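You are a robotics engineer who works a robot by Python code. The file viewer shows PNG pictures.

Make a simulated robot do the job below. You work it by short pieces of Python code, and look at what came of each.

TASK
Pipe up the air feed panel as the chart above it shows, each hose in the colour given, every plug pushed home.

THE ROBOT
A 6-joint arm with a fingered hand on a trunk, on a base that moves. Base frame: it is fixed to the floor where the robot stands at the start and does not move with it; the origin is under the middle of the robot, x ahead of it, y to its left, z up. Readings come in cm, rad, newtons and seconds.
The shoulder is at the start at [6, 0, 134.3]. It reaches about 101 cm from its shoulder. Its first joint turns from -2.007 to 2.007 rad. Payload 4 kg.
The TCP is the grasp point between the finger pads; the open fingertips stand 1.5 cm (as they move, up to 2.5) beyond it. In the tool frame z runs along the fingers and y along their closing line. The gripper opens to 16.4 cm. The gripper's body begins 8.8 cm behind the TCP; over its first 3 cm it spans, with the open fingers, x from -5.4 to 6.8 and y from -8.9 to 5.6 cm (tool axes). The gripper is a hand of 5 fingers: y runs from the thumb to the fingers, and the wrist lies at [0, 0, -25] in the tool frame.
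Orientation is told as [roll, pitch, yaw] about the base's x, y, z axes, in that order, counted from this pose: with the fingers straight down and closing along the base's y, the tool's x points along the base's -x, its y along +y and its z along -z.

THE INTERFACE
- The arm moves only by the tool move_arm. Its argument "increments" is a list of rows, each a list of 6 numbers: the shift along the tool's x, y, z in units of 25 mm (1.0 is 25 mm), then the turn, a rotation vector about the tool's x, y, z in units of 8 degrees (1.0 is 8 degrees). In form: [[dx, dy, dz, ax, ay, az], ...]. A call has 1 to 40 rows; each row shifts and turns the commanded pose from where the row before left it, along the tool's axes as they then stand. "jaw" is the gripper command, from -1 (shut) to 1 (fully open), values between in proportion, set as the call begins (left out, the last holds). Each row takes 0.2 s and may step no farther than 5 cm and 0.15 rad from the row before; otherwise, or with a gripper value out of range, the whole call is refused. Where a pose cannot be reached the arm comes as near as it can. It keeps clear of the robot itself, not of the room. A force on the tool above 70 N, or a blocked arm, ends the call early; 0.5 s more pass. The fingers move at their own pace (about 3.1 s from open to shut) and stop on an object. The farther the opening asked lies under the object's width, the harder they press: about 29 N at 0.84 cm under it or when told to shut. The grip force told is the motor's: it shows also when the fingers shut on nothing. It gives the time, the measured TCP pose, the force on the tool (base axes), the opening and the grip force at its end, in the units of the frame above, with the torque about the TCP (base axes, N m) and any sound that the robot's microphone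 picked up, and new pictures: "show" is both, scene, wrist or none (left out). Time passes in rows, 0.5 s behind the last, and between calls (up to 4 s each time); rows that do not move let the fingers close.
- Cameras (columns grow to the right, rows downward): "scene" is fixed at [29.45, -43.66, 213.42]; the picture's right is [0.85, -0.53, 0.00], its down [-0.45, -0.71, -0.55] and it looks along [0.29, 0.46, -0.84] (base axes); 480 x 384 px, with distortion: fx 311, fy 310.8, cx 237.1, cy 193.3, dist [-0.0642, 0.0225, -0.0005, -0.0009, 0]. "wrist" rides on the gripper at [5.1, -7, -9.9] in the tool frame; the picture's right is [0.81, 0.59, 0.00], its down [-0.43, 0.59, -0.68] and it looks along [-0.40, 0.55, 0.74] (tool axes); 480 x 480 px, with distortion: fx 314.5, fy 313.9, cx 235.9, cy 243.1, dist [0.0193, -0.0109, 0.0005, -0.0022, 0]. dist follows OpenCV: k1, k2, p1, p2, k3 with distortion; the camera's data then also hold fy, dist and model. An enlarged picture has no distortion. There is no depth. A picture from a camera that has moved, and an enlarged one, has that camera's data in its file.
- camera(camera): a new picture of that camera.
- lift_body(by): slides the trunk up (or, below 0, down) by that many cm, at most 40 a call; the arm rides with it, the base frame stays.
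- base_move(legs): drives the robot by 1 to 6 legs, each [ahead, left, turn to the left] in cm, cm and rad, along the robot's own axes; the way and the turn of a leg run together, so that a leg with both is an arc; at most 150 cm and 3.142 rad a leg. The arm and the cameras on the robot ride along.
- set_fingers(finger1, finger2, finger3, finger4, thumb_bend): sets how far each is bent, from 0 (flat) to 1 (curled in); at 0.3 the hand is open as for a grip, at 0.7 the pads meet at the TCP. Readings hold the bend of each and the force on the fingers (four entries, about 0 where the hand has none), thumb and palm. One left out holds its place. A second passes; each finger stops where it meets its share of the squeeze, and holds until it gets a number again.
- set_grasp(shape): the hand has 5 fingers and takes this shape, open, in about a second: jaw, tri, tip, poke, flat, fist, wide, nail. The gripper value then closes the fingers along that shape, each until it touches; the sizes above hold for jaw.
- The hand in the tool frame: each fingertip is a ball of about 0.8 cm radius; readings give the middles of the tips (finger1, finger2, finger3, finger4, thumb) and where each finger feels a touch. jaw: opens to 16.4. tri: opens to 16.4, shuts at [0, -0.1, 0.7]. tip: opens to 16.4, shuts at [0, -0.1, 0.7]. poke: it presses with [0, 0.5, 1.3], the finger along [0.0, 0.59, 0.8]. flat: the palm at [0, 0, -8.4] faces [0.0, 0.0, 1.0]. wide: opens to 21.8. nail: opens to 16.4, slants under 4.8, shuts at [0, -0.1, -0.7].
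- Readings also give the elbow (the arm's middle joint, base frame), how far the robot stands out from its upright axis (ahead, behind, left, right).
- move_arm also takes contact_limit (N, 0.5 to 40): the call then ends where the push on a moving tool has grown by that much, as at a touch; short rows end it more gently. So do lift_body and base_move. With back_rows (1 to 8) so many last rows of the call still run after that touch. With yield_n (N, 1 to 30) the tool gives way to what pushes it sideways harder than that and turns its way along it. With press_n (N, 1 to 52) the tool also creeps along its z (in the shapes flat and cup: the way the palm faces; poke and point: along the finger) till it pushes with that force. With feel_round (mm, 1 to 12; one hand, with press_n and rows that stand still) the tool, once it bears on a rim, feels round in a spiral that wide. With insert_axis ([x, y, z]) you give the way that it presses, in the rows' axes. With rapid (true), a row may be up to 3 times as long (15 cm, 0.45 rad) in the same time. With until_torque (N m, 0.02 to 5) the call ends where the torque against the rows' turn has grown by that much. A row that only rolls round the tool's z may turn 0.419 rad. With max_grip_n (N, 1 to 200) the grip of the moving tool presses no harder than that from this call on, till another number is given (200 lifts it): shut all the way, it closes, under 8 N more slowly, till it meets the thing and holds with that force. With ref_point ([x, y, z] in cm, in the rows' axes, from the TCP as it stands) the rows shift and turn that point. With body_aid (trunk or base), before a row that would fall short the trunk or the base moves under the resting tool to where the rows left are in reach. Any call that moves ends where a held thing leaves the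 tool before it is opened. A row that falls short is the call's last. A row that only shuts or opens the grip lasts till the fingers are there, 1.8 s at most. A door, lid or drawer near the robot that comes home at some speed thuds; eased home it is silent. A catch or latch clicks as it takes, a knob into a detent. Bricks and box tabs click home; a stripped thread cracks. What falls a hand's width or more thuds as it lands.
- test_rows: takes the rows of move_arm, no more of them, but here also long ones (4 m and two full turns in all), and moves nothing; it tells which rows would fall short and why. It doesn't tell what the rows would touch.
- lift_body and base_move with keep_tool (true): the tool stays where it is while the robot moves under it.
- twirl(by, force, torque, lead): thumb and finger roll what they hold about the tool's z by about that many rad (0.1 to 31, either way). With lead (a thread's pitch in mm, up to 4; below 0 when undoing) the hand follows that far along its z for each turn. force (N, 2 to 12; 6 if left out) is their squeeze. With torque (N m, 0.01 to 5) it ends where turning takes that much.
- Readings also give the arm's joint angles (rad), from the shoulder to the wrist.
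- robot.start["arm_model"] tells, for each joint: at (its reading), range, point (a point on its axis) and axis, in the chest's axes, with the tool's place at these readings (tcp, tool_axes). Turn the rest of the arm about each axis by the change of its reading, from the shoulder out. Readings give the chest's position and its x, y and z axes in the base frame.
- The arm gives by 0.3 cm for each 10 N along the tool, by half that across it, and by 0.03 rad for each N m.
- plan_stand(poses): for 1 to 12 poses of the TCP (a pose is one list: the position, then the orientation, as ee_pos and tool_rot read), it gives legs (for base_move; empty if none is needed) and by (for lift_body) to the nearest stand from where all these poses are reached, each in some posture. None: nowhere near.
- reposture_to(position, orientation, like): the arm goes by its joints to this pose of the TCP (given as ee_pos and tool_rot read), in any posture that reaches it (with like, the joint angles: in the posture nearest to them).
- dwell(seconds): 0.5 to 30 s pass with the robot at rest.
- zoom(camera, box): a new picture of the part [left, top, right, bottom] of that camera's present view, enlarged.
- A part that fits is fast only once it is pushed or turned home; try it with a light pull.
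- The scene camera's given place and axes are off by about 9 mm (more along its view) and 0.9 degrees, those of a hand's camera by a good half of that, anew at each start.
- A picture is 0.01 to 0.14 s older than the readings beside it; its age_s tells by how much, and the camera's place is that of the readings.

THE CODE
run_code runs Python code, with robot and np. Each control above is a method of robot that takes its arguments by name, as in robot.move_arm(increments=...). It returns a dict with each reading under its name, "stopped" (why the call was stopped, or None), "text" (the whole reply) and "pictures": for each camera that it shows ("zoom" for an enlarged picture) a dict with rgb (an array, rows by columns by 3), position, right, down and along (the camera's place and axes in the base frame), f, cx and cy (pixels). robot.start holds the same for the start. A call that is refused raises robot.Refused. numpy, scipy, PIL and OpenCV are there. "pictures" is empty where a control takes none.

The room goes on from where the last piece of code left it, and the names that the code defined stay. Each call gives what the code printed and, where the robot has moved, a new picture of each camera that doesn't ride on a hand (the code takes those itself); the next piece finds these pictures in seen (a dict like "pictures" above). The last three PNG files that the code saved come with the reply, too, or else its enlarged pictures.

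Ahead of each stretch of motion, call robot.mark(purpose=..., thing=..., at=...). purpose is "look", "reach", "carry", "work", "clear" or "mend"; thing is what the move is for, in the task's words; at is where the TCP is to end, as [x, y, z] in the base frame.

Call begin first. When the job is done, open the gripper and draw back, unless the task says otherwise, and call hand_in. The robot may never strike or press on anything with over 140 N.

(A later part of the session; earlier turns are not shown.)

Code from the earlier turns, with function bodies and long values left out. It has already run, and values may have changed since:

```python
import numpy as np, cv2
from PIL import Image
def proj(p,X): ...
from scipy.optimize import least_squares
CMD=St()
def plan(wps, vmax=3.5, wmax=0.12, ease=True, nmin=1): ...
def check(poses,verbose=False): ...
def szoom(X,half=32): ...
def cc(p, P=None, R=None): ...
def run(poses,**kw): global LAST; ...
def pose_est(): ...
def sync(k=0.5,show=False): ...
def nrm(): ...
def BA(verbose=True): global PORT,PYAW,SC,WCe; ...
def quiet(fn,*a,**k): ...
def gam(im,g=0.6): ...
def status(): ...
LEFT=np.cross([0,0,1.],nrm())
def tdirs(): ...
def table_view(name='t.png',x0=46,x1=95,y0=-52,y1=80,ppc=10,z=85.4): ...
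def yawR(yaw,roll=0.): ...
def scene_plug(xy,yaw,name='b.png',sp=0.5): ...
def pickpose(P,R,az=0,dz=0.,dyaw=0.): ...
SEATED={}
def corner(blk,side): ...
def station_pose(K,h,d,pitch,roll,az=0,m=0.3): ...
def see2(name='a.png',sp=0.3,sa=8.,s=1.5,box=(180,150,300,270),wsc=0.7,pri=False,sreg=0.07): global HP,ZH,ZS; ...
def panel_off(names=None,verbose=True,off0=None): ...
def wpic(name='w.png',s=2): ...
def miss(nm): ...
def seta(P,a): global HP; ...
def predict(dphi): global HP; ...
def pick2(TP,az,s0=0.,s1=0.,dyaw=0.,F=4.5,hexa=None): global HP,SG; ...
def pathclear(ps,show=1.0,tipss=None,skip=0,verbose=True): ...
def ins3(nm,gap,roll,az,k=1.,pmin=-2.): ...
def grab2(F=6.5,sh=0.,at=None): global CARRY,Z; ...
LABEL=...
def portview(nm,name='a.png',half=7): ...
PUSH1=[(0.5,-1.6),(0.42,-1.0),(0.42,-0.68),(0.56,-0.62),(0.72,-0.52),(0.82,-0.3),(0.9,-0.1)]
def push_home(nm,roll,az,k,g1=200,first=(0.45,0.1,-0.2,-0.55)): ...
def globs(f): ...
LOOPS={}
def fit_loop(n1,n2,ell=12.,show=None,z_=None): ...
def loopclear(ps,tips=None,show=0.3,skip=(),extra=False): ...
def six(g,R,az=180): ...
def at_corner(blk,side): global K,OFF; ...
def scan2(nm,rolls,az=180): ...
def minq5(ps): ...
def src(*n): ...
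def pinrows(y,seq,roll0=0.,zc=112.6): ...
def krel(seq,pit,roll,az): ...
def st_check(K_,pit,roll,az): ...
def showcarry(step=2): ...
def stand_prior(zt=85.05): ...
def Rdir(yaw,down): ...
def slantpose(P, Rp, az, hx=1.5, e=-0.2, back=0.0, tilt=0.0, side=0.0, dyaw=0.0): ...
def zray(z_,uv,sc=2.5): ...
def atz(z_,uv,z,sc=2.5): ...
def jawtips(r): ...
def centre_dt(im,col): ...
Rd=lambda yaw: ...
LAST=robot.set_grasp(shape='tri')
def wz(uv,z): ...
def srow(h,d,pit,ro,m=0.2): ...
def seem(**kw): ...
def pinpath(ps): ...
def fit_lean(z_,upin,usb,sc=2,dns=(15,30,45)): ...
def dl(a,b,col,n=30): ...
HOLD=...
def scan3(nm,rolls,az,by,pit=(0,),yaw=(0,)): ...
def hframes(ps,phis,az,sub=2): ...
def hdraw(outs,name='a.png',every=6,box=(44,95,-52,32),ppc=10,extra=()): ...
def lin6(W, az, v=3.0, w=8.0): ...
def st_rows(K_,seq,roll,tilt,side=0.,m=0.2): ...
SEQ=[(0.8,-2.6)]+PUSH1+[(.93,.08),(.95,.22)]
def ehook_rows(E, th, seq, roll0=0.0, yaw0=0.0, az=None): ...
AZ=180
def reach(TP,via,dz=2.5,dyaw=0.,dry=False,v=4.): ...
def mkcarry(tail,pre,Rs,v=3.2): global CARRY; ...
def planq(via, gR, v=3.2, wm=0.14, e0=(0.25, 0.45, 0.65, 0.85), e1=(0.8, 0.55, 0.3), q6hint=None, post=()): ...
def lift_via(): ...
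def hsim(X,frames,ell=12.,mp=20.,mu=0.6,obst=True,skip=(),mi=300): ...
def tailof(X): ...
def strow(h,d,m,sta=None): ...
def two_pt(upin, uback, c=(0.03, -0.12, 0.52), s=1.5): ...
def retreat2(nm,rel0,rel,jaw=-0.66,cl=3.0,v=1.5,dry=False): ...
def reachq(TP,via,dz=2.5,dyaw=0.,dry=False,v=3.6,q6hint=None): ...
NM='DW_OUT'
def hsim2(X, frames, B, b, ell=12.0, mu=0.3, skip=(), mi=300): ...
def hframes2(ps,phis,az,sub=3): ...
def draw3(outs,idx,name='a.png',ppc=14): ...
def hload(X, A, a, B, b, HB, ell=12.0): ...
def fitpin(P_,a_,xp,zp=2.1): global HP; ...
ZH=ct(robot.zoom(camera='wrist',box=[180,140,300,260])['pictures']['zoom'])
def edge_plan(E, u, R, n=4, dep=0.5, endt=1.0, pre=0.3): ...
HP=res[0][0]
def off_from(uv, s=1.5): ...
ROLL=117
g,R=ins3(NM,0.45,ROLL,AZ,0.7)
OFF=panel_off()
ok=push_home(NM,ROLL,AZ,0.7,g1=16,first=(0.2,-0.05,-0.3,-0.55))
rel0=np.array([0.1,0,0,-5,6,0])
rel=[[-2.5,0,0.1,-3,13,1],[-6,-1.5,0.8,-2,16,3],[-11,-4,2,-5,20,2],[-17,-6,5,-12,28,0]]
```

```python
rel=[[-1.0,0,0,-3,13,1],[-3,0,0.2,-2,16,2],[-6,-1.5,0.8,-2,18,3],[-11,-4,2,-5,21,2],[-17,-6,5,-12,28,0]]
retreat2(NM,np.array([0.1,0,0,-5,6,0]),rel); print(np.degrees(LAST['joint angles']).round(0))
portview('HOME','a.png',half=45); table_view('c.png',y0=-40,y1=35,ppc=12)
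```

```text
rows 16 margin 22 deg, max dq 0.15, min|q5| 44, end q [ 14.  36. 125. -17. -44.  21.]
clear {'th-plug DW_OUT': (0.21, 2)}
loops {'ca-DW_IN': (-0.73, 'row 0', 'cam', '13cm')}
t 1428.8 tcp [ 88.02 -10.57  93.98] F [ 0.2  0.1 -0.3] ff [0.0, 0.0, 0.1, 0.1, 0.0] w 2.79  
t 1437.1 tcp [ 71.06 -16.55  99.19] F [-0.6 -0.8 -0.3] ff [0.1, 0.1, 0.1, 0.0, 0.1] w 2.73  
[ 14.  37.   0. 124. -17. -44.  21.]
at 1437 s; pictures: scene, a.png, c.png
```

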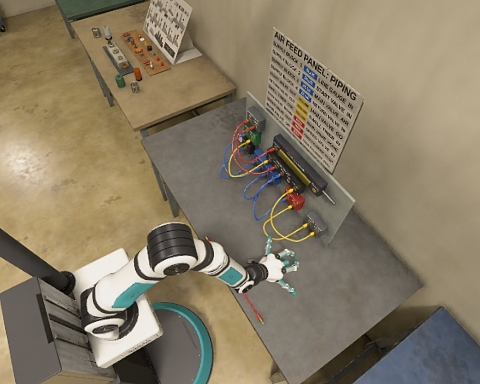

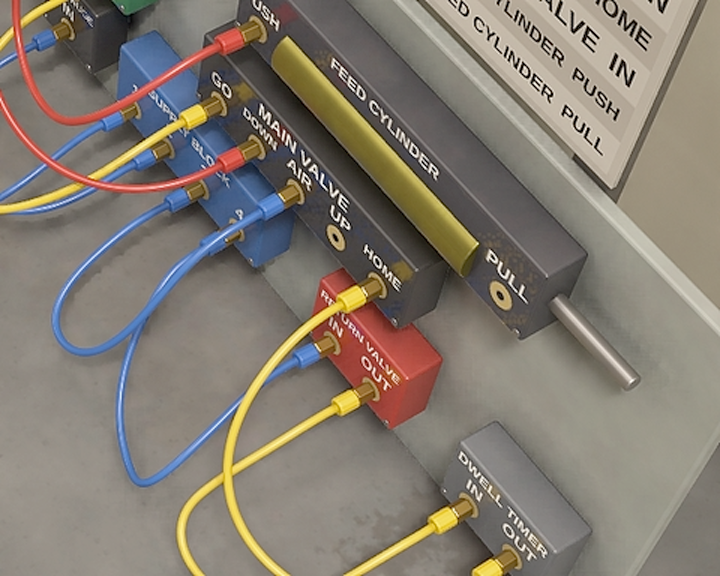

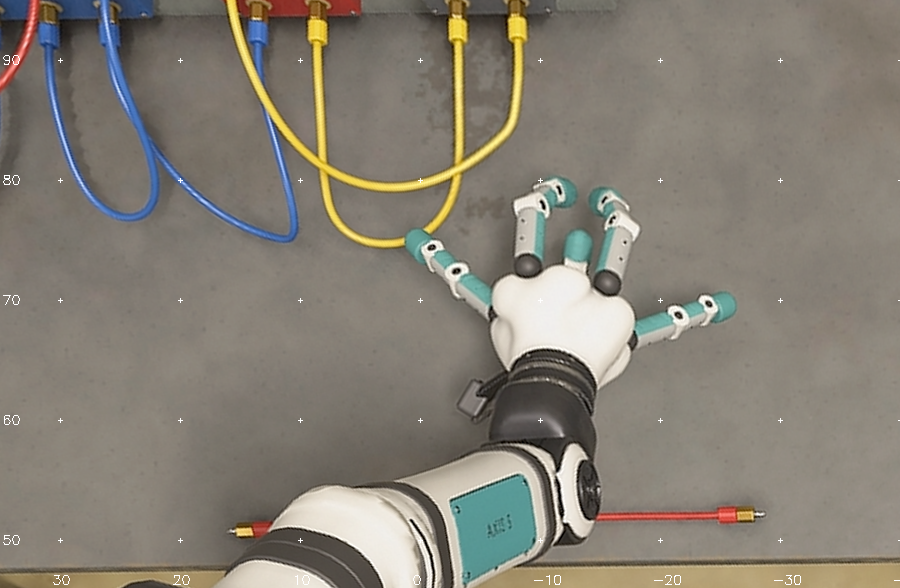

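```python
SEATED['HOME']='yellow'; SEATED['DW_OUT']='yellow'
z_=szoom(np.array([81,2,98.]),46); im=fit_loop('HOME','DW_OUT',z_=z_); Image.fromarray(im).resize((960,768),Image.LANCZOS).save('a.png'); print(LOOPS[('HOME','DW_OUT')][::3].round(1))
OFF=np.array([-0.08,-0.12,0.1]); COL='red'; NM='UP'; ch0=list(LAST['chest position'])
K=corner('DWELL','R')+OFF
for ro in (62,75,82,88):
    ps=st_rows(K,SEQ+[(.82,.3)],ro,9,2,m=0.1); print('DWELL-R',ro,end=' '); pathclear(ps,0.6,(HOLD,)); loopclear(ps,HOLD)
HPs=HP; HP=(np.array([0,-0.1,2.25]),np.array([[0,0,1.],[0,1,0],[-1,0,0]]).T)
scan3('UP',[-56,-62,-68,-74,66,72,78],180,-5.3); scan3('UP',[60,66,72,78,-66,-72],0,-5.3); scan3('PULL',[20,35,45,60,75,90],180,-5.3); HP=HPs
```

```text
[[ 87.6   7.3 104. ]
 [ 83.1   7.  102.8]
 [ 79.4   6.1 100.2]
 [ 76.9   4.   96.9]
 [ 76.    0.6  94. ]
 [ 76.9  -3.6  92.2]
 [ 79.4  -7.4  92. ]
 [ 83.2  -9.8  92.7]
 [ 87.8 -10.3  93.5]]
DWELL-R 62 clear {'f1-plug DW_OUT': (0.06, 9), 'f2-DWELL': (0.16, 10), 'f1-plug DW_IN': (0.31, 3), 'f1-DWELL': (0.34, 10), 'th-DWELL': (0.44, 10)}
loops {'f1-DW_OUT': (0.06, 'row 9', 'f12', '2cm')}
DWELL-R 75 clear {'f1-plug DW_IN': (-0.85, 3), 'f2-DWELL': (0.24, 10), 'th-DWELL': (0.25, 10), 'f1-DWELL': (0.34, 10)}
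loops {'f1-DW_IN': (-0.7, 'row 1', 'f10', '0cm')}
DWELL-R 82 clear {'f1-plug DW_IN': (-0.37, 9), 'th-DWELL': (0.12, 10), 'f2-DWELL': (0.26, 10), 'f1-DWELL': (0.34, 10)}
loops {'f1-DW_IN': (0.18, 'row 1', 'f10', '0cm')}
DWELL-R 88 clear {'th-DWELL': (-0.01, 10), 'f2-DWELL': (0.27, 10), 'f1-DWELL': (0.34, 10), 'f1-plug DW_IN': (0.5, 8)}
loops {'ca-DW_OUT': (0.27, 'row 10', 'cam', '8cm')}
180 -56 0 0 [ -18.   60.   89.   20.  -60. -156.] m16 {'f3-plug AIR': 0.22} loops {'f3-AIR': (-1.16, 'row 0', 'f32', '7cm'), 'pa-AIR': (-0.86, 'row 0', 'palm', '10cm'), 'f1-HOME': (-0.68, 'row 0', 'f12', '6cm')}
180 -62 0 0 [ -18.   60.   89.   20.  -60. -162.] m10 {'f3-plug AIR': 0.56} loops {'f3-AIR': (-0.89, 'row 0', 'f32', '7cm'), 'pa-AIR': (-0.86, 'row 0', 'palm', '10cm'), 'f1-HOME': (-0.28, 'row 0', 'f12', '6cm')}
180 -68 0 0 [ -18.   60.   89.   20.  -60. -168.] m4 {} loops {'pa-AIR': (-0.85, 'row 0', 'palm', '10cm'), 'f3-AIR': (-0.51, 'row 0', 'f32', '7cm'), 'f1-HOME': (0.18, 'row 0', 'f12', '5cm')}
180 -74 0 0 [ -18.   60.   89.   20.  -60. -174.] m-2 {} loops {'pa-AIR': (-0.85, 'row 0', 'palm', '10cm'), 'f3-AIR': (-0.09, 'row 0', 'f32', '7cm')}
180 66 0 0 [-18.  59.  89.  20. -60. -34.] m21 {} loops {'pa-AIR': (-0.75, 'row 0', 'palm', '10cm'), 'f1-AIR': (0.16, 'row 0', 'f12', '8cm')}
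180 72 0 0 [-18.  59.  89.  20. -60. -28.] m21 {} loops {'pa-AIR': (-0.74, 'row 0', 'palm', '10cm'), 'f1-AIR': (-0.22, 'row 0', 'f12', '7cm')}
180 78 0 0 [-18.  59.  89.  20. -60. -22.] m21 {} loops {'pa-AIR': (-0.73, 'row 0', 'palm', '10cm'), 'f1-AIR': (-0.51, 'row 0', 'f12', '7cm'), 'f4-HOME': (0.18, 'row 0', 'f42', '5cm')}
0 60 0 0 [-18.  60.  89.  20. -60. 140.] m21 {'f2-plug HOME': 0.39, 'f4-plug DOWN': 0.48} loops {'pa-AIR': (-0.78, 'row 0', 'palm', '10cm'), 'f2-HOME': (-0.75, 'row 0', 'f22', '6cm'), 'f4-AIR': (-0.42, 'row 0', 'f42', '7cm')}
0 66 0 0 [-18.  60.  89.  20. -60. 146.] m21 {'f4-plug DOWN': -0.49} loops {'pa-AIR': (-0.79, 'row 0', 'palm', '10cm'), 'f2-HOME': (-0.31, 'row 0', 'f22', '6cm'), 'f4-DOWN': (-0.13, 'row 0', 'f40', '0cm'), 'f4-AIR': (-0.09, 'row 0', 'f42', '6cm')}
0 72 0 0 [-18.  60.  89.  20. -60. 152.] m20 {'f4-plug DOWN': -0.92} loops {'f4-DOWN': (-0.99, 'row 0', 'f40', '0cm'), 'pa-AIR': (-0.8, 'row 0', 'palm', '10cm'), 'f2-HOME': (0.08, 'row 0', 'f22', '7cm'), 'f4-AIR': (0.29, 'row 0', 'f42', '6cm')}
0 78 0 0 [-18.  60.  89.  20. -60. 158.] m14 {'f4-plug DOWN': -0.71} loops {'pa-AIR': (-0.81, 'row 0', 'palm', '10cm'), 'f4-DOWN': (-0.3, 'row 0', 'f40', '0cm')}
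0 -66 0 0 [-18.  59.  89.  20. -60.  14.] m21 {'f1-plug DOWN': -0.49} loops {'pa-AIR': (-0.69, 'row 0', 'palm', '10cm'), 'f1-DOWN': (-0.08, 'row 0', 'f10', '0cm'), 'f4-HOME': (0.1, 'row 0', 'f42', '7cm')}
0 -72 0 0 [-18.  59.  89.  20. -60.   8.] m21 {'f1-plug DOWN': -0.92} loops {'f1-DOWN': (-0.99, 'row 0', 'f10', '0cm'), 'pa-AIR': (-0.69, 'row 0', 'palm', '10cm'), 'f4-HOME': (-0.36, 'row 0', 'f42', '7cm')}
180 20 0 0 [ -4.  44. 100.   4. -53. -72.] m28 {} loops {}
180 35 0 0 [ -4.  44. 100.   4. -53. -57.] m28 {} loops {}
180 45 0 0 [ -4.  44. 100.   4. -53. -47.] m28 {} loops {}
180 60 0 0 [ -4.  44. 100.   4. -53. -32.] m28 {} loops {}
180 75 0 0 [ -4.  44. 100.   4. -53. -17.] m28 {} loops {}
180 90 0 0 [ -4.  44. 100.   4. -53.  -2.] m28 {} loops {}
at 1437 s; pictures: a.png
```

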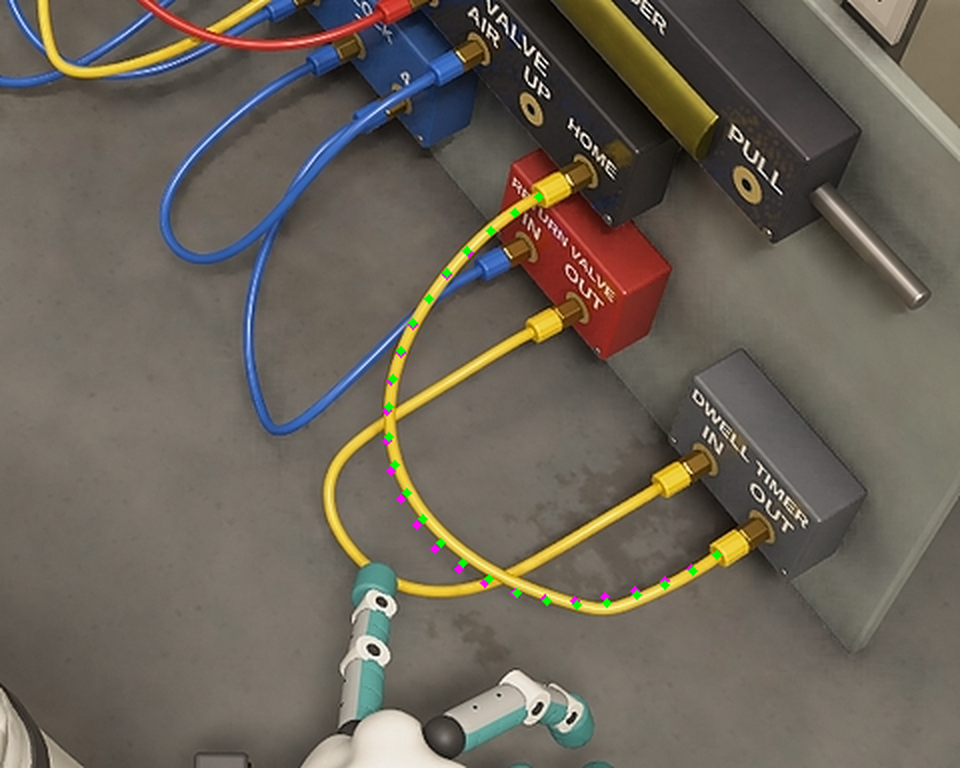

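```python
TR_=scene_plug((52,-28),-88,name=None); TP=scene_plug((51,15),93,name='b.png'); print(np.linalg.norm(TP[0]-TR_[0]))
AZ=0; SG=1; K=corner('CYL','R')+OFF
for ro in (8,12,18): st_check(K,9,ro,0)
X0=np.linspace(TP[0]-3*TP[1][:,0],TR_[0],21); X0[1:-2,2]=85.35
g0=pickpose(*TP,0,0,0)[0]
W=[(*g0,23,90,-70,0),(g0[0]+1,g0[1]-1.5,93,23,60,-62,0),(58,10,100,17,32,-48,0),(68,3,107,8,16,-25,0),(78,-2,115,3,10,0,0),(84,-4.5,119.5,0,9,10,0),(88,-4.8,120.6,0,9,12,0),(90,-4.8,120.1,0,9,12,5),(90.9,-4.8,120.4,0,9,12,40),(88,-4,119,0,6,8,40),(88,-2.6,110.3,0,2,0,40),(89,-2.6,112.2,0,0,0,90),(86.5,2,110,0,0,-30,90),(86.5,11,106,0,0,-80,90),(88.8,11.9,104,0,0,-88,90)]
ps_,ph_=lin6(W,0); print((ps_[0][1][:,0]).round(2),len(ps_)); F=hframes2([(p+OFF,R) for p,R in ps_],ph_,0,3)
outs=[hsim(X0,F,*par) for par in [(12,4,0.15),(12,8,0.4)]]; hdraw(outs,every=12)
for o in outs: print([(tailof(X)) for X in o[::12]+[o[-1]]])
```

```text
scene plug [ 52.14 -27.91  85.75] yaw -88.6 score 52.0
scene plug [50.9  14.94 85.75] yaw 90.1 score 35.5
42.8693869836208
9 8 clear {'th-CYL': (0.14, 3), 'f3-CYL': (0.22, 8), 'f4-CYL': (0.26, 8), 'f4-BARREL3': (0.4, 8), 'f4-BARREL2': (0.51, 8)}
loops {}
9 12 clear {'f4-BARREL3': (-0.14, 8), 'f4-BARREL2': (-0.03, 8), 'f4-CYL': (0.1, 8), 'th-CYL': (0.2, 3), 'f3-CYL': (0.23, 8), 'f4-BARREL': (0.28, 8)}
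loops {}
9 18 clear {'f4-BARREL3': (-0.65, 8), 'f4-BARREL2': (-0.64, 8), 'f4-BARREL': (-0.32, 8), 'f4-CYL': (-0.01, 8), 'f3-CYL': (0.22, 8), 'th-CYL': (0.28, 3)}
loops {}
[-0.06  1.    0.  ] 48
[([52.1, -28.2, 85.7], 272), ([52.1, -28.5, 85.7], 272), ([51.3, -26.1, 85.7], 257), ([51.5, -23.8, 85.7], 237), ([57.1, -17.2, 85.6], 220), ([67.9, -10.3, 85.6], 203), ([69.9, -9.4, 85.6], 202), ([63.5, -10.6, 85.6], 204), ([59.7, -11.9, 85.6], 204), ([60.0, -11.5, 85.6], 206), ([57.9, -12.2, 85.6], 212), ([59.1, -11.2, 85.6], 220), ([60.6, -9.7, 85.6], 221)]
[([52.1, -28.1, 85.7], 272), ([52.2, -28.5, 85.7], 272), ([51.6, -26.6, 85.7], 258), ([51.7, -25.1, 85.6], 239), ([56.9, -18.9, 85.6], 223), ([67.3, -12.0, 85.6], 206), ([70.1, -10.7, 85.6], 206), ([65.8, -13.4, 85.5], 224), ([62.1, -15.6, 85.6], 216), ([62.1, -15.6, 85.6], 219), ([61.9, -15.7, 85.6], 231), ([62.5, -14.7, 85.6], 235), ([63.6, -12.7, 85.6], 234)]
at 1437 s; pictures: b.png, a.png
```

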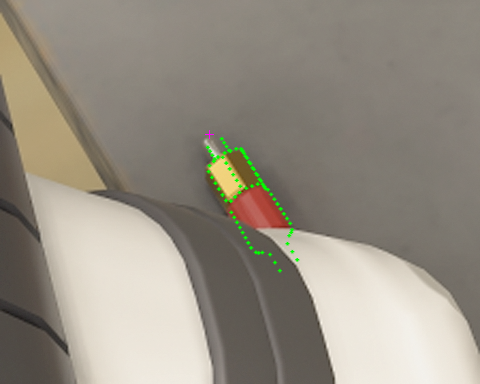

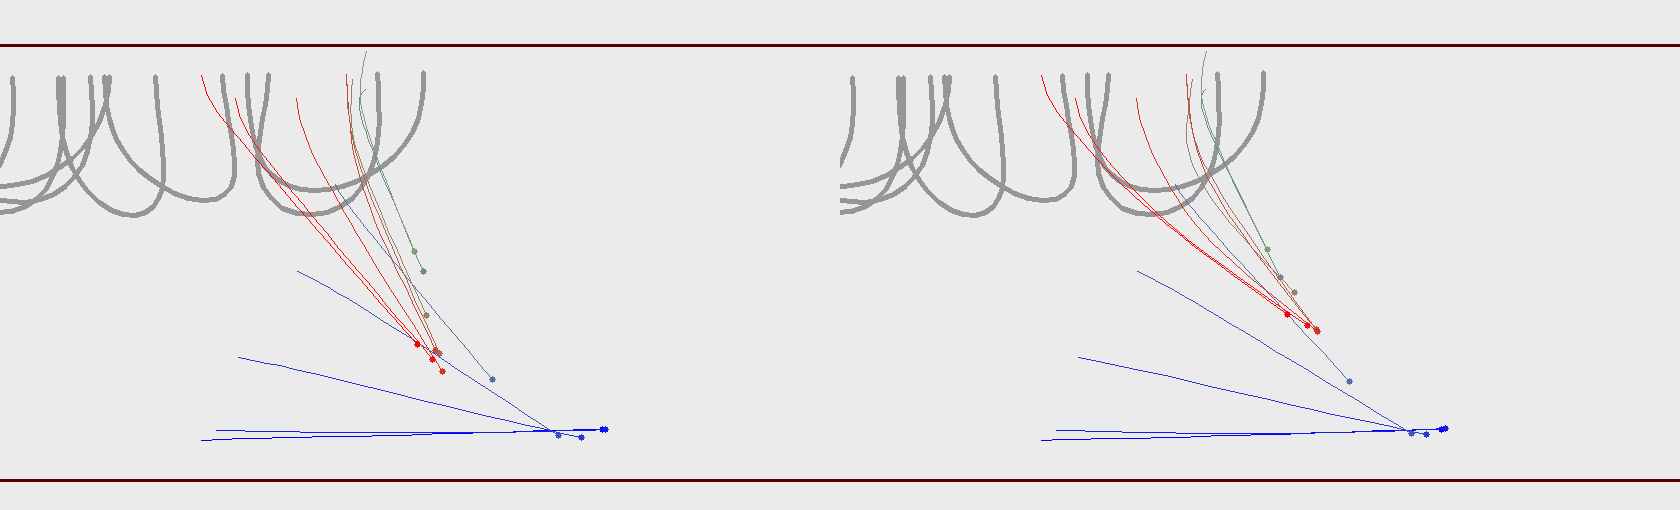

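```python
TP=(TP[0],yawR(92)); g,R=pickpose(*TP,AZ,2.5,0.); best=None
for a1,a2 in [(0.25,0.8),(0.3,0.85),(0.2,0.8),(0.22,0.75),(0.28,0.78)]:
    via=[((66,-9,101.5),a1,0.3),((57,4,100),a2,0.7)]; ps=quiet(planq,via+[(g+[0,0,5.5],0.99,0.985)],(g,R),3.6,0.143,(0.4,0.75),(0.75,0.5,0.3)); s=minq5(ps); print(len(ps),np.degrees(s))
    if best is None or s>best[0]: best=(s,via)
TP=reachq(TP,best[1])
```

```text
15 4.1259568292181585
16 4.7914580384187415
16 3.8059063660251384
16 4.63807118440863
15 4.560570135425164
near straight: [[-3.0, -16.0, 22.0], [0.0, -5.0, 22.0], [-0.0, 6.0, 22.0]]
rows 16 margin 17 deg, max dq 0.19, min|q5| 5, end q [-25.  36. 116.  -0.  28.  23.]
clear {}
loops {}
at the pick: margin 32 spare tips [[47.1, 24.5], [47.9, 22.1], [47.8, 1.9], [48.6, 4.3]] loops {}
t 1440.9 tcp [51.16 13.29 89.  ] F [0.3 0.4 0.4] ff [0.1, 0.1, 0.0, 0.0, 0.1] w 2.72  
wrist plug [50.56 15.02 85.71] d [-0.35  0.08 -0.04] yaw 93.8 score 40.7 meas-cmd [-0.    0.08 -0.08]
at 1441 s; pictures: scene, a.png
```

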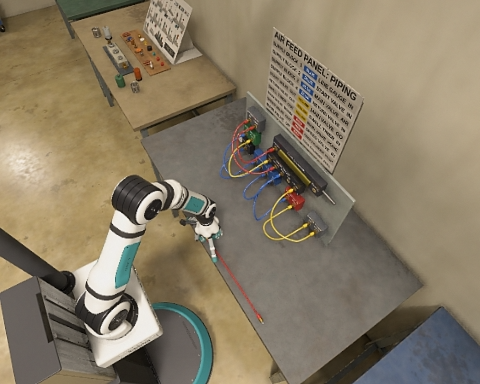

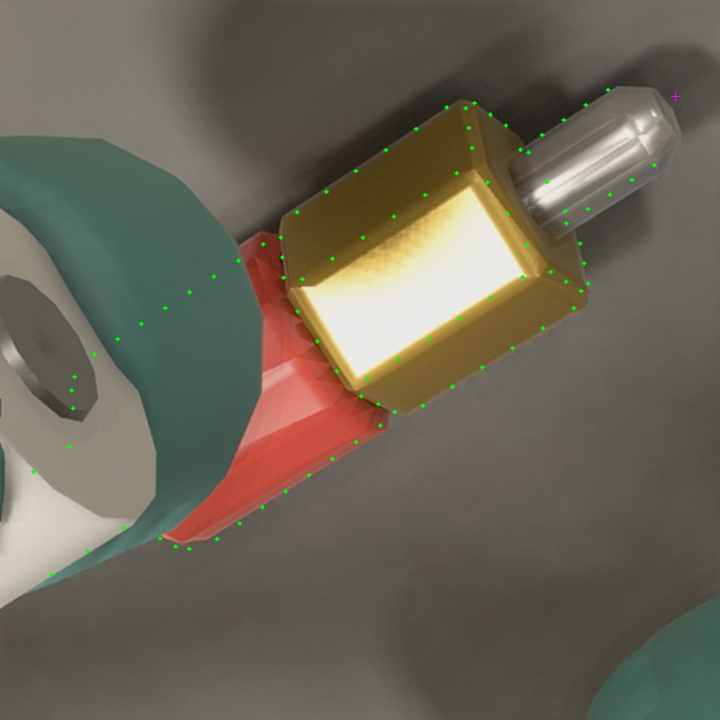

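```python
pick2(TP,AZ); K=corner('CYL','R')+OFF; pre,Rs=station_pose(K,0.8,-2.6,8,9,0,m=0.15); best=None
for sh in [(0.1,0.2,0.32),(0.15,0.25,0.36),(0.2,0.3,0.4),(0.05,0.15,0.3)]:
    lv=lift_via(); lv=[lv[0]]+[(g+[dx,0,0],a,b) for (g,a,_),b,dx in zip(lv[1:],sh,(0.5,1.5,3))]
    ps=quiet(planq,lv+[((61,7.5,102),0.72,0.56),((69,2.5,108.5),0.88,0.76),((78.5,-2.2,116),0.97,0.93)],(pre,Rs)); s=minq5(ps)
    if best is None or s>best[0]: best=(s,ps)
CARRY=best[1]; m=check(CARRY); c=pathclear(CARRY,1.5,(HOLD,),skip=4); loopclear(CARRY[3:],HOLD,0.8); showcarry(3)
o=hsim(np.vstack([X0[:1]+[-0.3,0.1,0],X0[1:]]),hframes2([(CMD.p+OFF,CMD.R)]+CARRY,[0]*(len(CARRY)+1),0,3),12,4,0.15); print([tailof(X) for X in o[::9]+[o[-1]]])
```

```text
touch at 85.88 [0.0, 0.4, 0.0, 0.0, 1.9, 0.1] [-0.1, 0.4, 1.3]     f2 [1.2  1.84 0.63]>[-0.04 -0.16  0.96] | f3 [-1.35  1.81  0.76]>None | th [-0.02 -2.11  0.69]>[ 0.08 -0.18  0.87]
rows 25 margin 3 deg, max dq 0.16, min|q5| 4, end q [ -1.  32. 102.   0. -36.  99.]
clear {}
loops {}
[50.7 13.4 86.7] plug dir [-0.07  1.    0.  ] z [ 0.01  0.   -1.  ]
[51.  12.7 90.2] plug dir [0.09 0.99 0.11] z [ 0.19  0.09 -0.98]
[52.5 11.5 93.3] plug dir [0.27 0.9  0.34] z [ 0.47  0.19 -0.86]
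[56.  10.  97.2] plug dir [0.33 0.72 0.61] z [ 0.71  0.24 -0.67]
[ 62.4   6.7 103.2] plug dir [0.34 0.47 0.82] z [ 0.86  0.2  -0.47]
[ 69.1   2.5 108.6] plug dir [0.28 0.21 0.94] z [ 0.94  0.13 -0.31]
[ 75.8  -1.1 114.1] plug dir [0.21 0.   0.98] z [ 0.98  0.07 -0.21]
[ 83.5  -3.7 118.7] plug dir [ 0.15 -0.12  0.98] z [ 0.99  0.03 -0.15]
[ 88.2  -4.6 120.8] plug dir [ 0.14 -0.15  0.98] z [ 0.99  0.01 -0.14]
[([52.1, -28.2, 85.7], 272), ([52.1, -28.0, 85.7], 272), ([52.3, -28.4, 85.7], 274), ([52.1, -28.0, 85.7], 274), ([50.6, -26.2, 85.7], 260), ([50.5, -22.7, 85.7], 241), ([53.7, -17.5, 85.6], 223), ([60.5, -12.2, 85.6], 208), ([68.4, -8.7, 85.6], 198), ([69.1, -8.4, 85.6], 196)]
at 1442 s; pictures: scene
```

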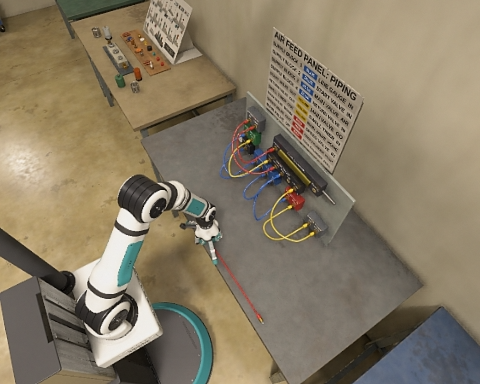

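```python
best=None
for sh in [(0.1,0.2,0.32),(0.15,0.25,0.36),(0.2,0.3,0.4),(0.05,0.15,0.3)]:
    lv=lift_via(); lv=[lv[0]]+[(g+[dx,0,0],a,b) for (g,a,_),b,dx in zip(lv[1:],sh,(1.0,3,6))]
    ps=quiet(planq,lv+[((64,7,101.5),0.7,0.54),((71,2.2,108),0.87,0.76),((79.5,-2.2,116),0.97,0.93)],(pre,Rs)); s=minq5(ps)
    if best is None or s>best[0]: best=(s,ps)
CARRY=best[1]; m=check(CARRY); c=pathclear(CARRY,1.5,(HOLD,),skip=4); lc=loopclear(CARRY[3:],HOLD,0.8)
if m>0.06 and c>0.3 and not lc:
    ok=grab2(); print(ok,[l for l in LAST['text'].split('\n') if 'short' in l])
    if ok and np.linalg.norm(CMD.p-CARRY[-1][0])<1: sync(0.5); at_corner('CYL','R')
    portview('DW_IN','c.png',half=50)
```

```text
rows 24 margin 9 deg, max dq 0.14, min|q5| 3, end q [ -1.  32. 102.   0. -36.  99.]
clear {}
loops {}
t 1443.0 tcp [50.87 13.39 86.39] F [0.2 0.3 5. ] ff [0.0, 3.9, 3.1, 0.1, 6.3] w 1.48  
    f2 [0.75 1.19 0.61]>[ 0.09 -0.53  0.23] | f3 [-0.79  1.2   0.57]>[-0.02 -0.46  0.21] | th [ 0.   -1.44  0.66]>[0.01 0.49 0.14]
t 1448.8 tcp [ 87.54  -4.83 120.82] F [0.1 0.1 0.6] ff [0.1, 3.3, 2.6, 0.0, 5.8] w 1.43  
    f2 [0.8  1.09 0.53]>[ 0.01 -0.57  0.08] | f3 [-0.86  1.12  0.59]>[-0.08 -0.65  0.02] | th [ 0.   -1.44  0.66]>[-0.03  0.66 -0.04]
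True []
no rings seen
scores [68.5, 68.4] sreg [-0.04  0.21] P [ 1.64 -0.23  0.97] a [ 1.    -0.004  0.003] phi 0.2 e 0.36 hexahead 1.66 | f2(n-0.44 d1.39 F3.3) f3(n-0.37 d1.39 F2.6) th(n-0.31 d1.25 F5.8)
at 1449 s; pictures: scene, a.png, b.png, c.png
```

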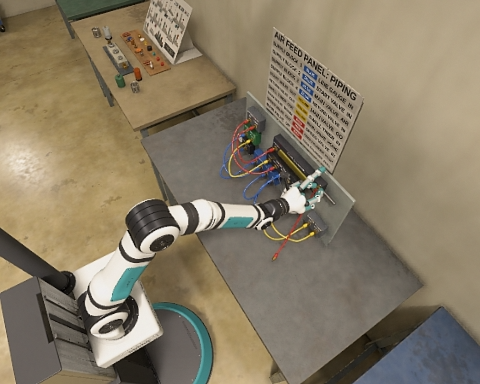

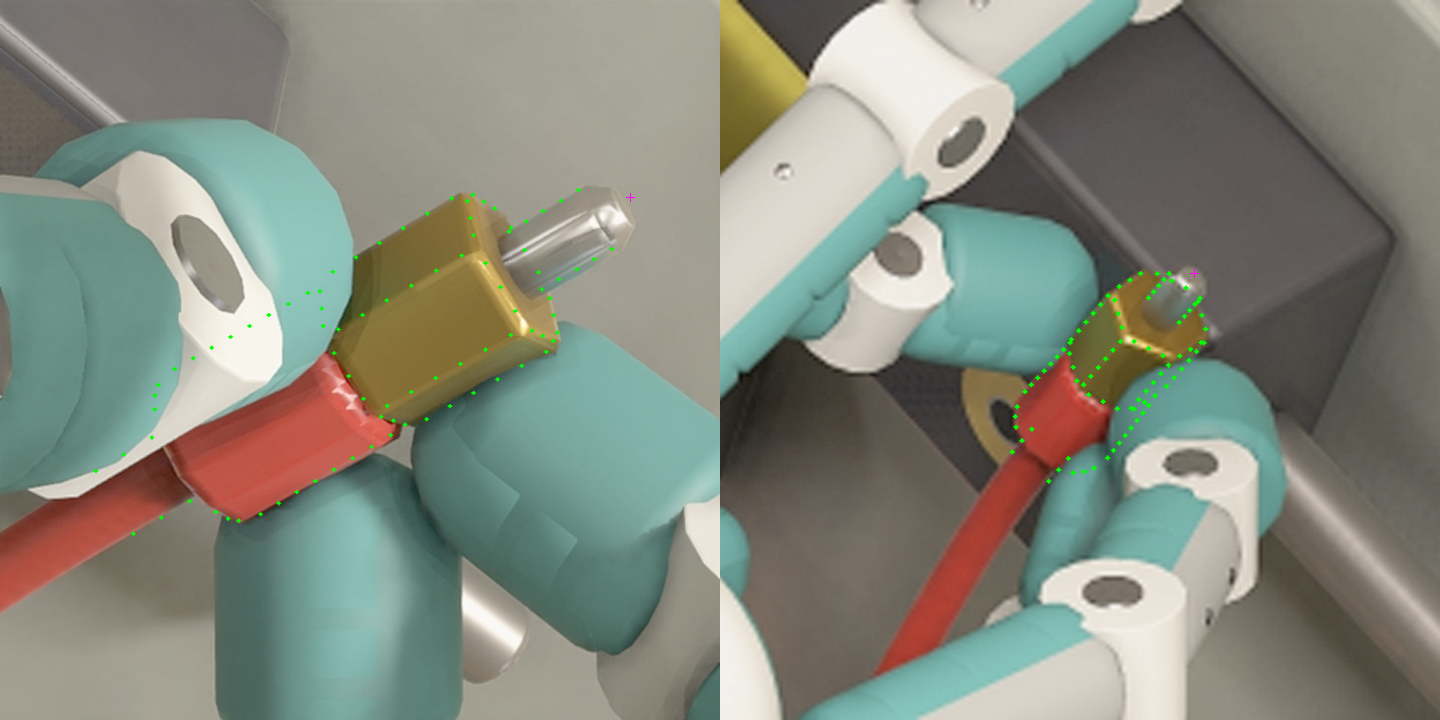

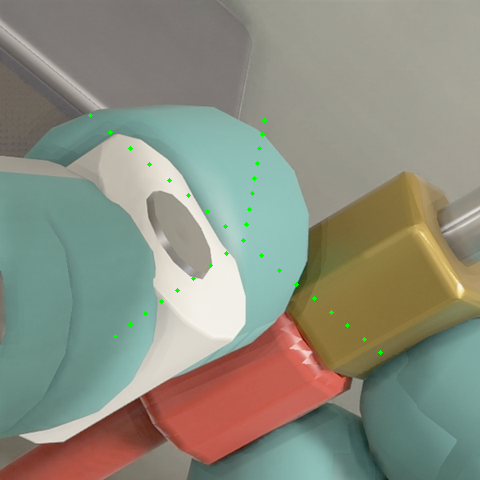

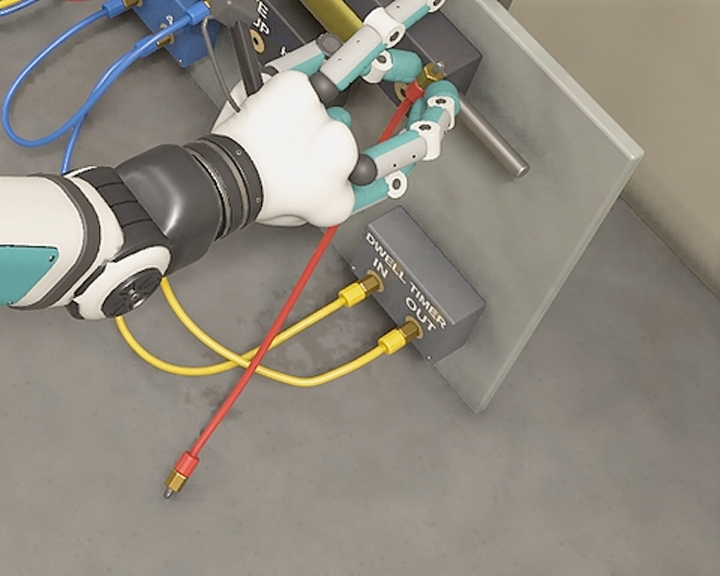

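```python
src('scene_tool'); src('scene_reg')
def edgeview(offs,box=(120,60,280,220),name='a.png'):
    z_=cc(robot.zoom(camera='wrist',box=list(box))['pictures']['zoom']); im=np.ascontiguousarray(cv2.resize(gam(z_['rgb'],.6),None,fx=2,fy=2,interpolation=cv2.INTER_CUBIC))
    for o,col in zip(offs,[(0,255,0),(255,0,255)]):
        k=corner('CYL','R')+o
        for a,b in [(k,k+5*LEFT),(k,k+2.95*nrm()),(k+2.95*nrm(),k+2.95*nrm()+5*LEFT),(k,k-[0,0,5])]:
            for s in np.linspace(0,1,25): cv2.circle(im,tuple((proj(z_,a*(1-s)+b*s)[0]*2+.5).astype(int).tolist()),1,col,-1)
    Image.fromarray(im).save(name)
edgeview([OFF,OFF+[0.09,0.15,0.12]]); print(pose_est()-CMD.p)
```

```text
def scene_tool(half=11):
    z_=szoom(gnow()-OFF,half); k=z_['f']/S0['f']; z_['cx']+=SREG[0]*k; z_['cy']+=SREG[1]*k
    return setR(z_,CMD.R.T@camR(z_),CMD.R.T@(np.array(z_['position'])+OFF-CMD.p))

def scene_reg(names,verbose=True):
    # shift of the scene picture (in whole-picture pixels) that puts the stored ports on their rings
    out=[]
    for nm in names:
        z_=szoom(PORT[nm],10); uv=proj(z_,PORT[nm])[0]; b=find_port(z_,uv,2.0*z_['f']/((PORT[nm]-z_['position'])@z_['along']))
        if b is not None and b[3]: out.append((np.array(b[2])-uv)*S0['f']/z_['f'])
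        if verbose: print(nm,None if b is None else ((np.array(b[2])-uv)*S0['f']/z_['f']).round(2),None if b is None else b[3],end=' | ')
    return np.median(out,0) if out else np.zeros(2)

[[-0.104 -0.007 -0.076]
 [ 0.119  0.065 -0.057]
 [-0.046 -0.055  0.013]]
at 1449 s; pictures: a.png
```

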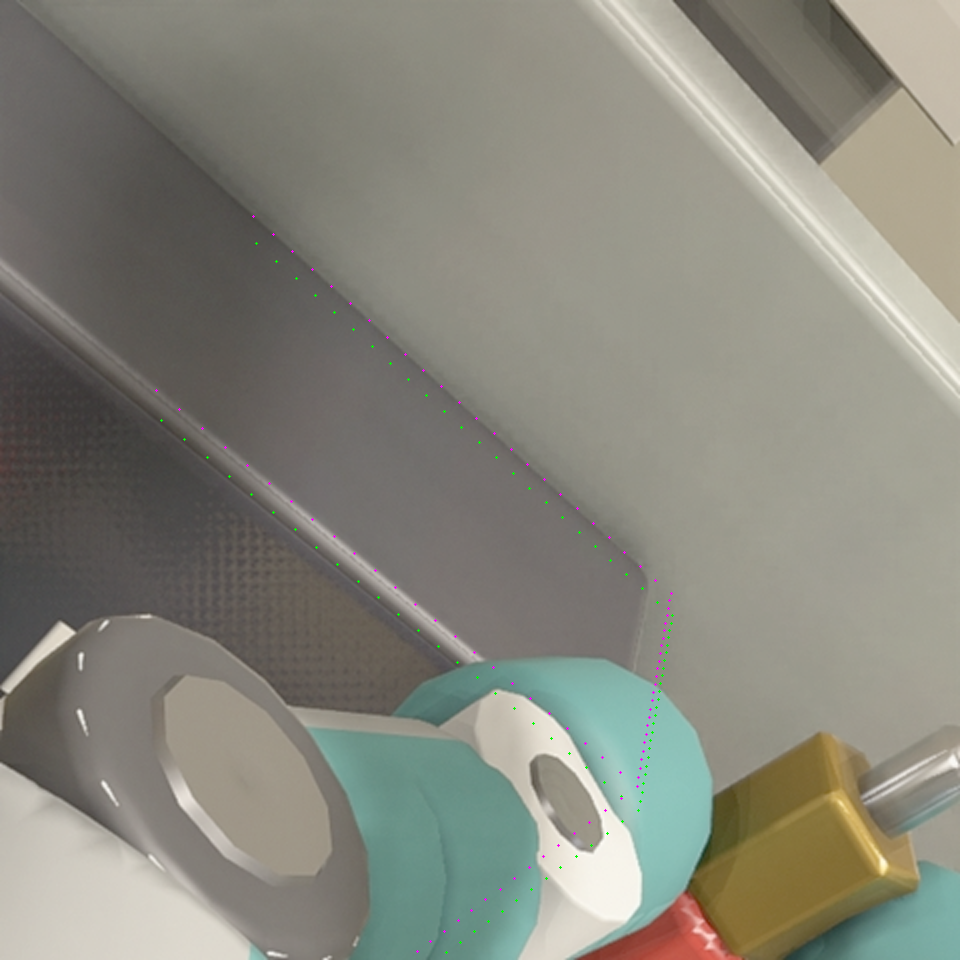

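```python
OFF=np.array([0.01,0.05,0.2]); K=corner('CYL','R')+np.array([0.01,0.13,0.15])
ps=[srow(h,d,8.5,9,0.15) for h,d in PUSH1]; pathclear(ps+[srow(.95,.22,8.5,9,0.15)],0.6,(None,))
robot.mark(purpose='work',thing='red hose plug: tip forward in the fingers on the block corner',at=list(map(float,ps[-1][0])))
quiet(run,ps); status(); tdirs(); predict(25); seem(sp=0.25,sa=10)
```

```text
clear {'th-CYL': (0.04, 2), 'f3-CYL': (0.27, 6), 'f4-BARREL3': (0.27, 7), 'f4-CYL': (0.29, 7), 'f4-BARREL2': (0.38, 7)}
t 1450.7 tcp [ 90.12  -4.57 120.63] F [-2.7 -0.8  2. ] ff [0.0, 3.2, 3.4, 0.0, 6.7] w 1.46  
    f2 [0.91 1.09 0.6 ]>[-0.18 -0.6   0.06] | f3 [-0.77  1.11  0.46]>[-0.09 -0.61  0.15] | th [ 0.   -1.44  0.66]>[0.01 0.65 0.  ]
scores [72.6, 72.6] sreg [ 0.08 -0.05] P [ 1.52 -0.31  1.23] a [0.913 0.013 0.408] phi 24.1 e -0.03 hexahead 1.61 | f2(n-0.32 d1.44 F3.2) f3(n0.24 d1.47 F3.4) th(n0.11 d1.12 F6.7)
axis at z=0.5 [-0.1  -0.33  0.5 ] {}
at 1451 s; pictures: scene, a.png
```

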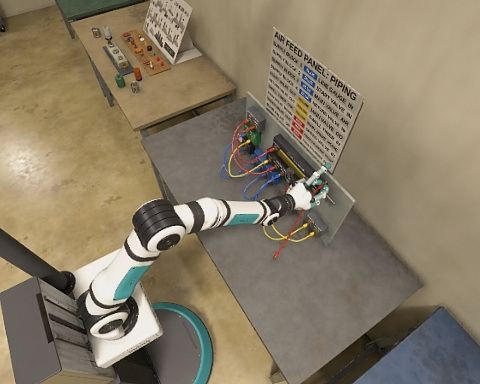

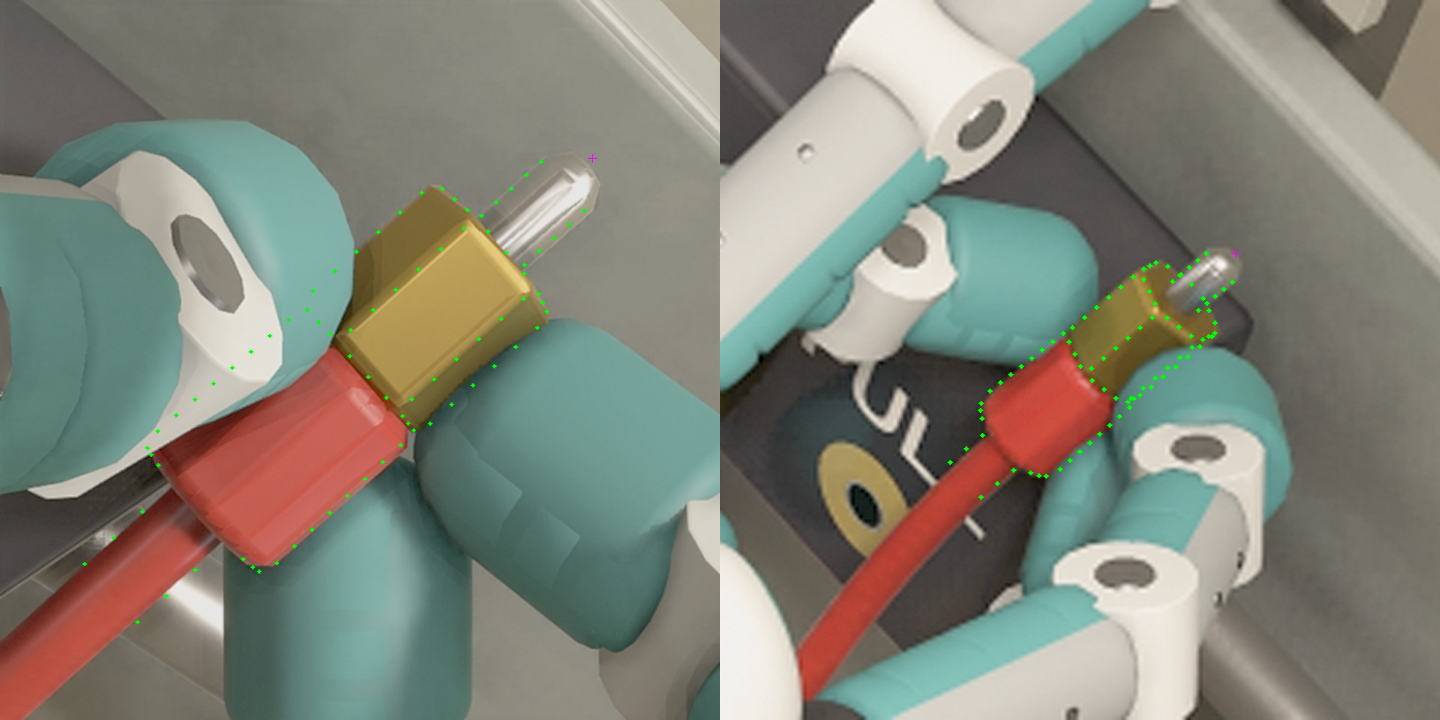

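```python
ps=[srow(h,d,p,9,0.12) for h,d,p in [(0.98,0.03,9),(1.03,0.16,9.7),(1.04,0.29,10.3)]]; c=pathclear(ps,0.6,(None,))
quiet(run,ps); status(); tdirs(); predict(18); seem(sp=0.2,sa=8)
```

```text
clear {'f4-BARREL3': (0.28, 2), 'th-CYL': (0.29, 0), 'f3-CYL': (0.32, 0), 'f4-BARREL2': (0.36, 2), 'f4-CYL': (0.39, 2)}
t 1451.8 tcp [ 90.56  -4.61 120.71] F [-1.8  1.4  0.6] ff [0.1, 3.6, 1.8, 0.0, 5.3] w 1.44  
    f2 [0.91 1.09 0.6 ]>[-0.12 -0.57  0.01] | f3 [-0.89  1.04  0.59]>[ 0.19 -0.51 -0.43] | th [-0.02 -1.28  0.65]>[ 0.11  0.51 -0.12]
scores [73.7, 73.7] sreg [ 0.03 -0.06] P [ 1.33 -0.26  1.5 ] a [ 0.795 -0.011  0.606] phi 37.3 e -0.11 hexahead 1.60 | f2(n-0.46 d1.41 F3.6) f3(n0.62 d1.41 F1.8) th(n0.14 d1.05 F5.3)
axis at z=0.5 [ 0.02 -0.24  0.5 ] {'th-CYL': 0.34, 'f3-CYL': 0.36, 'f4-BARREL3': 0.37}
at 1452 s; pictures: scene, a.png
```

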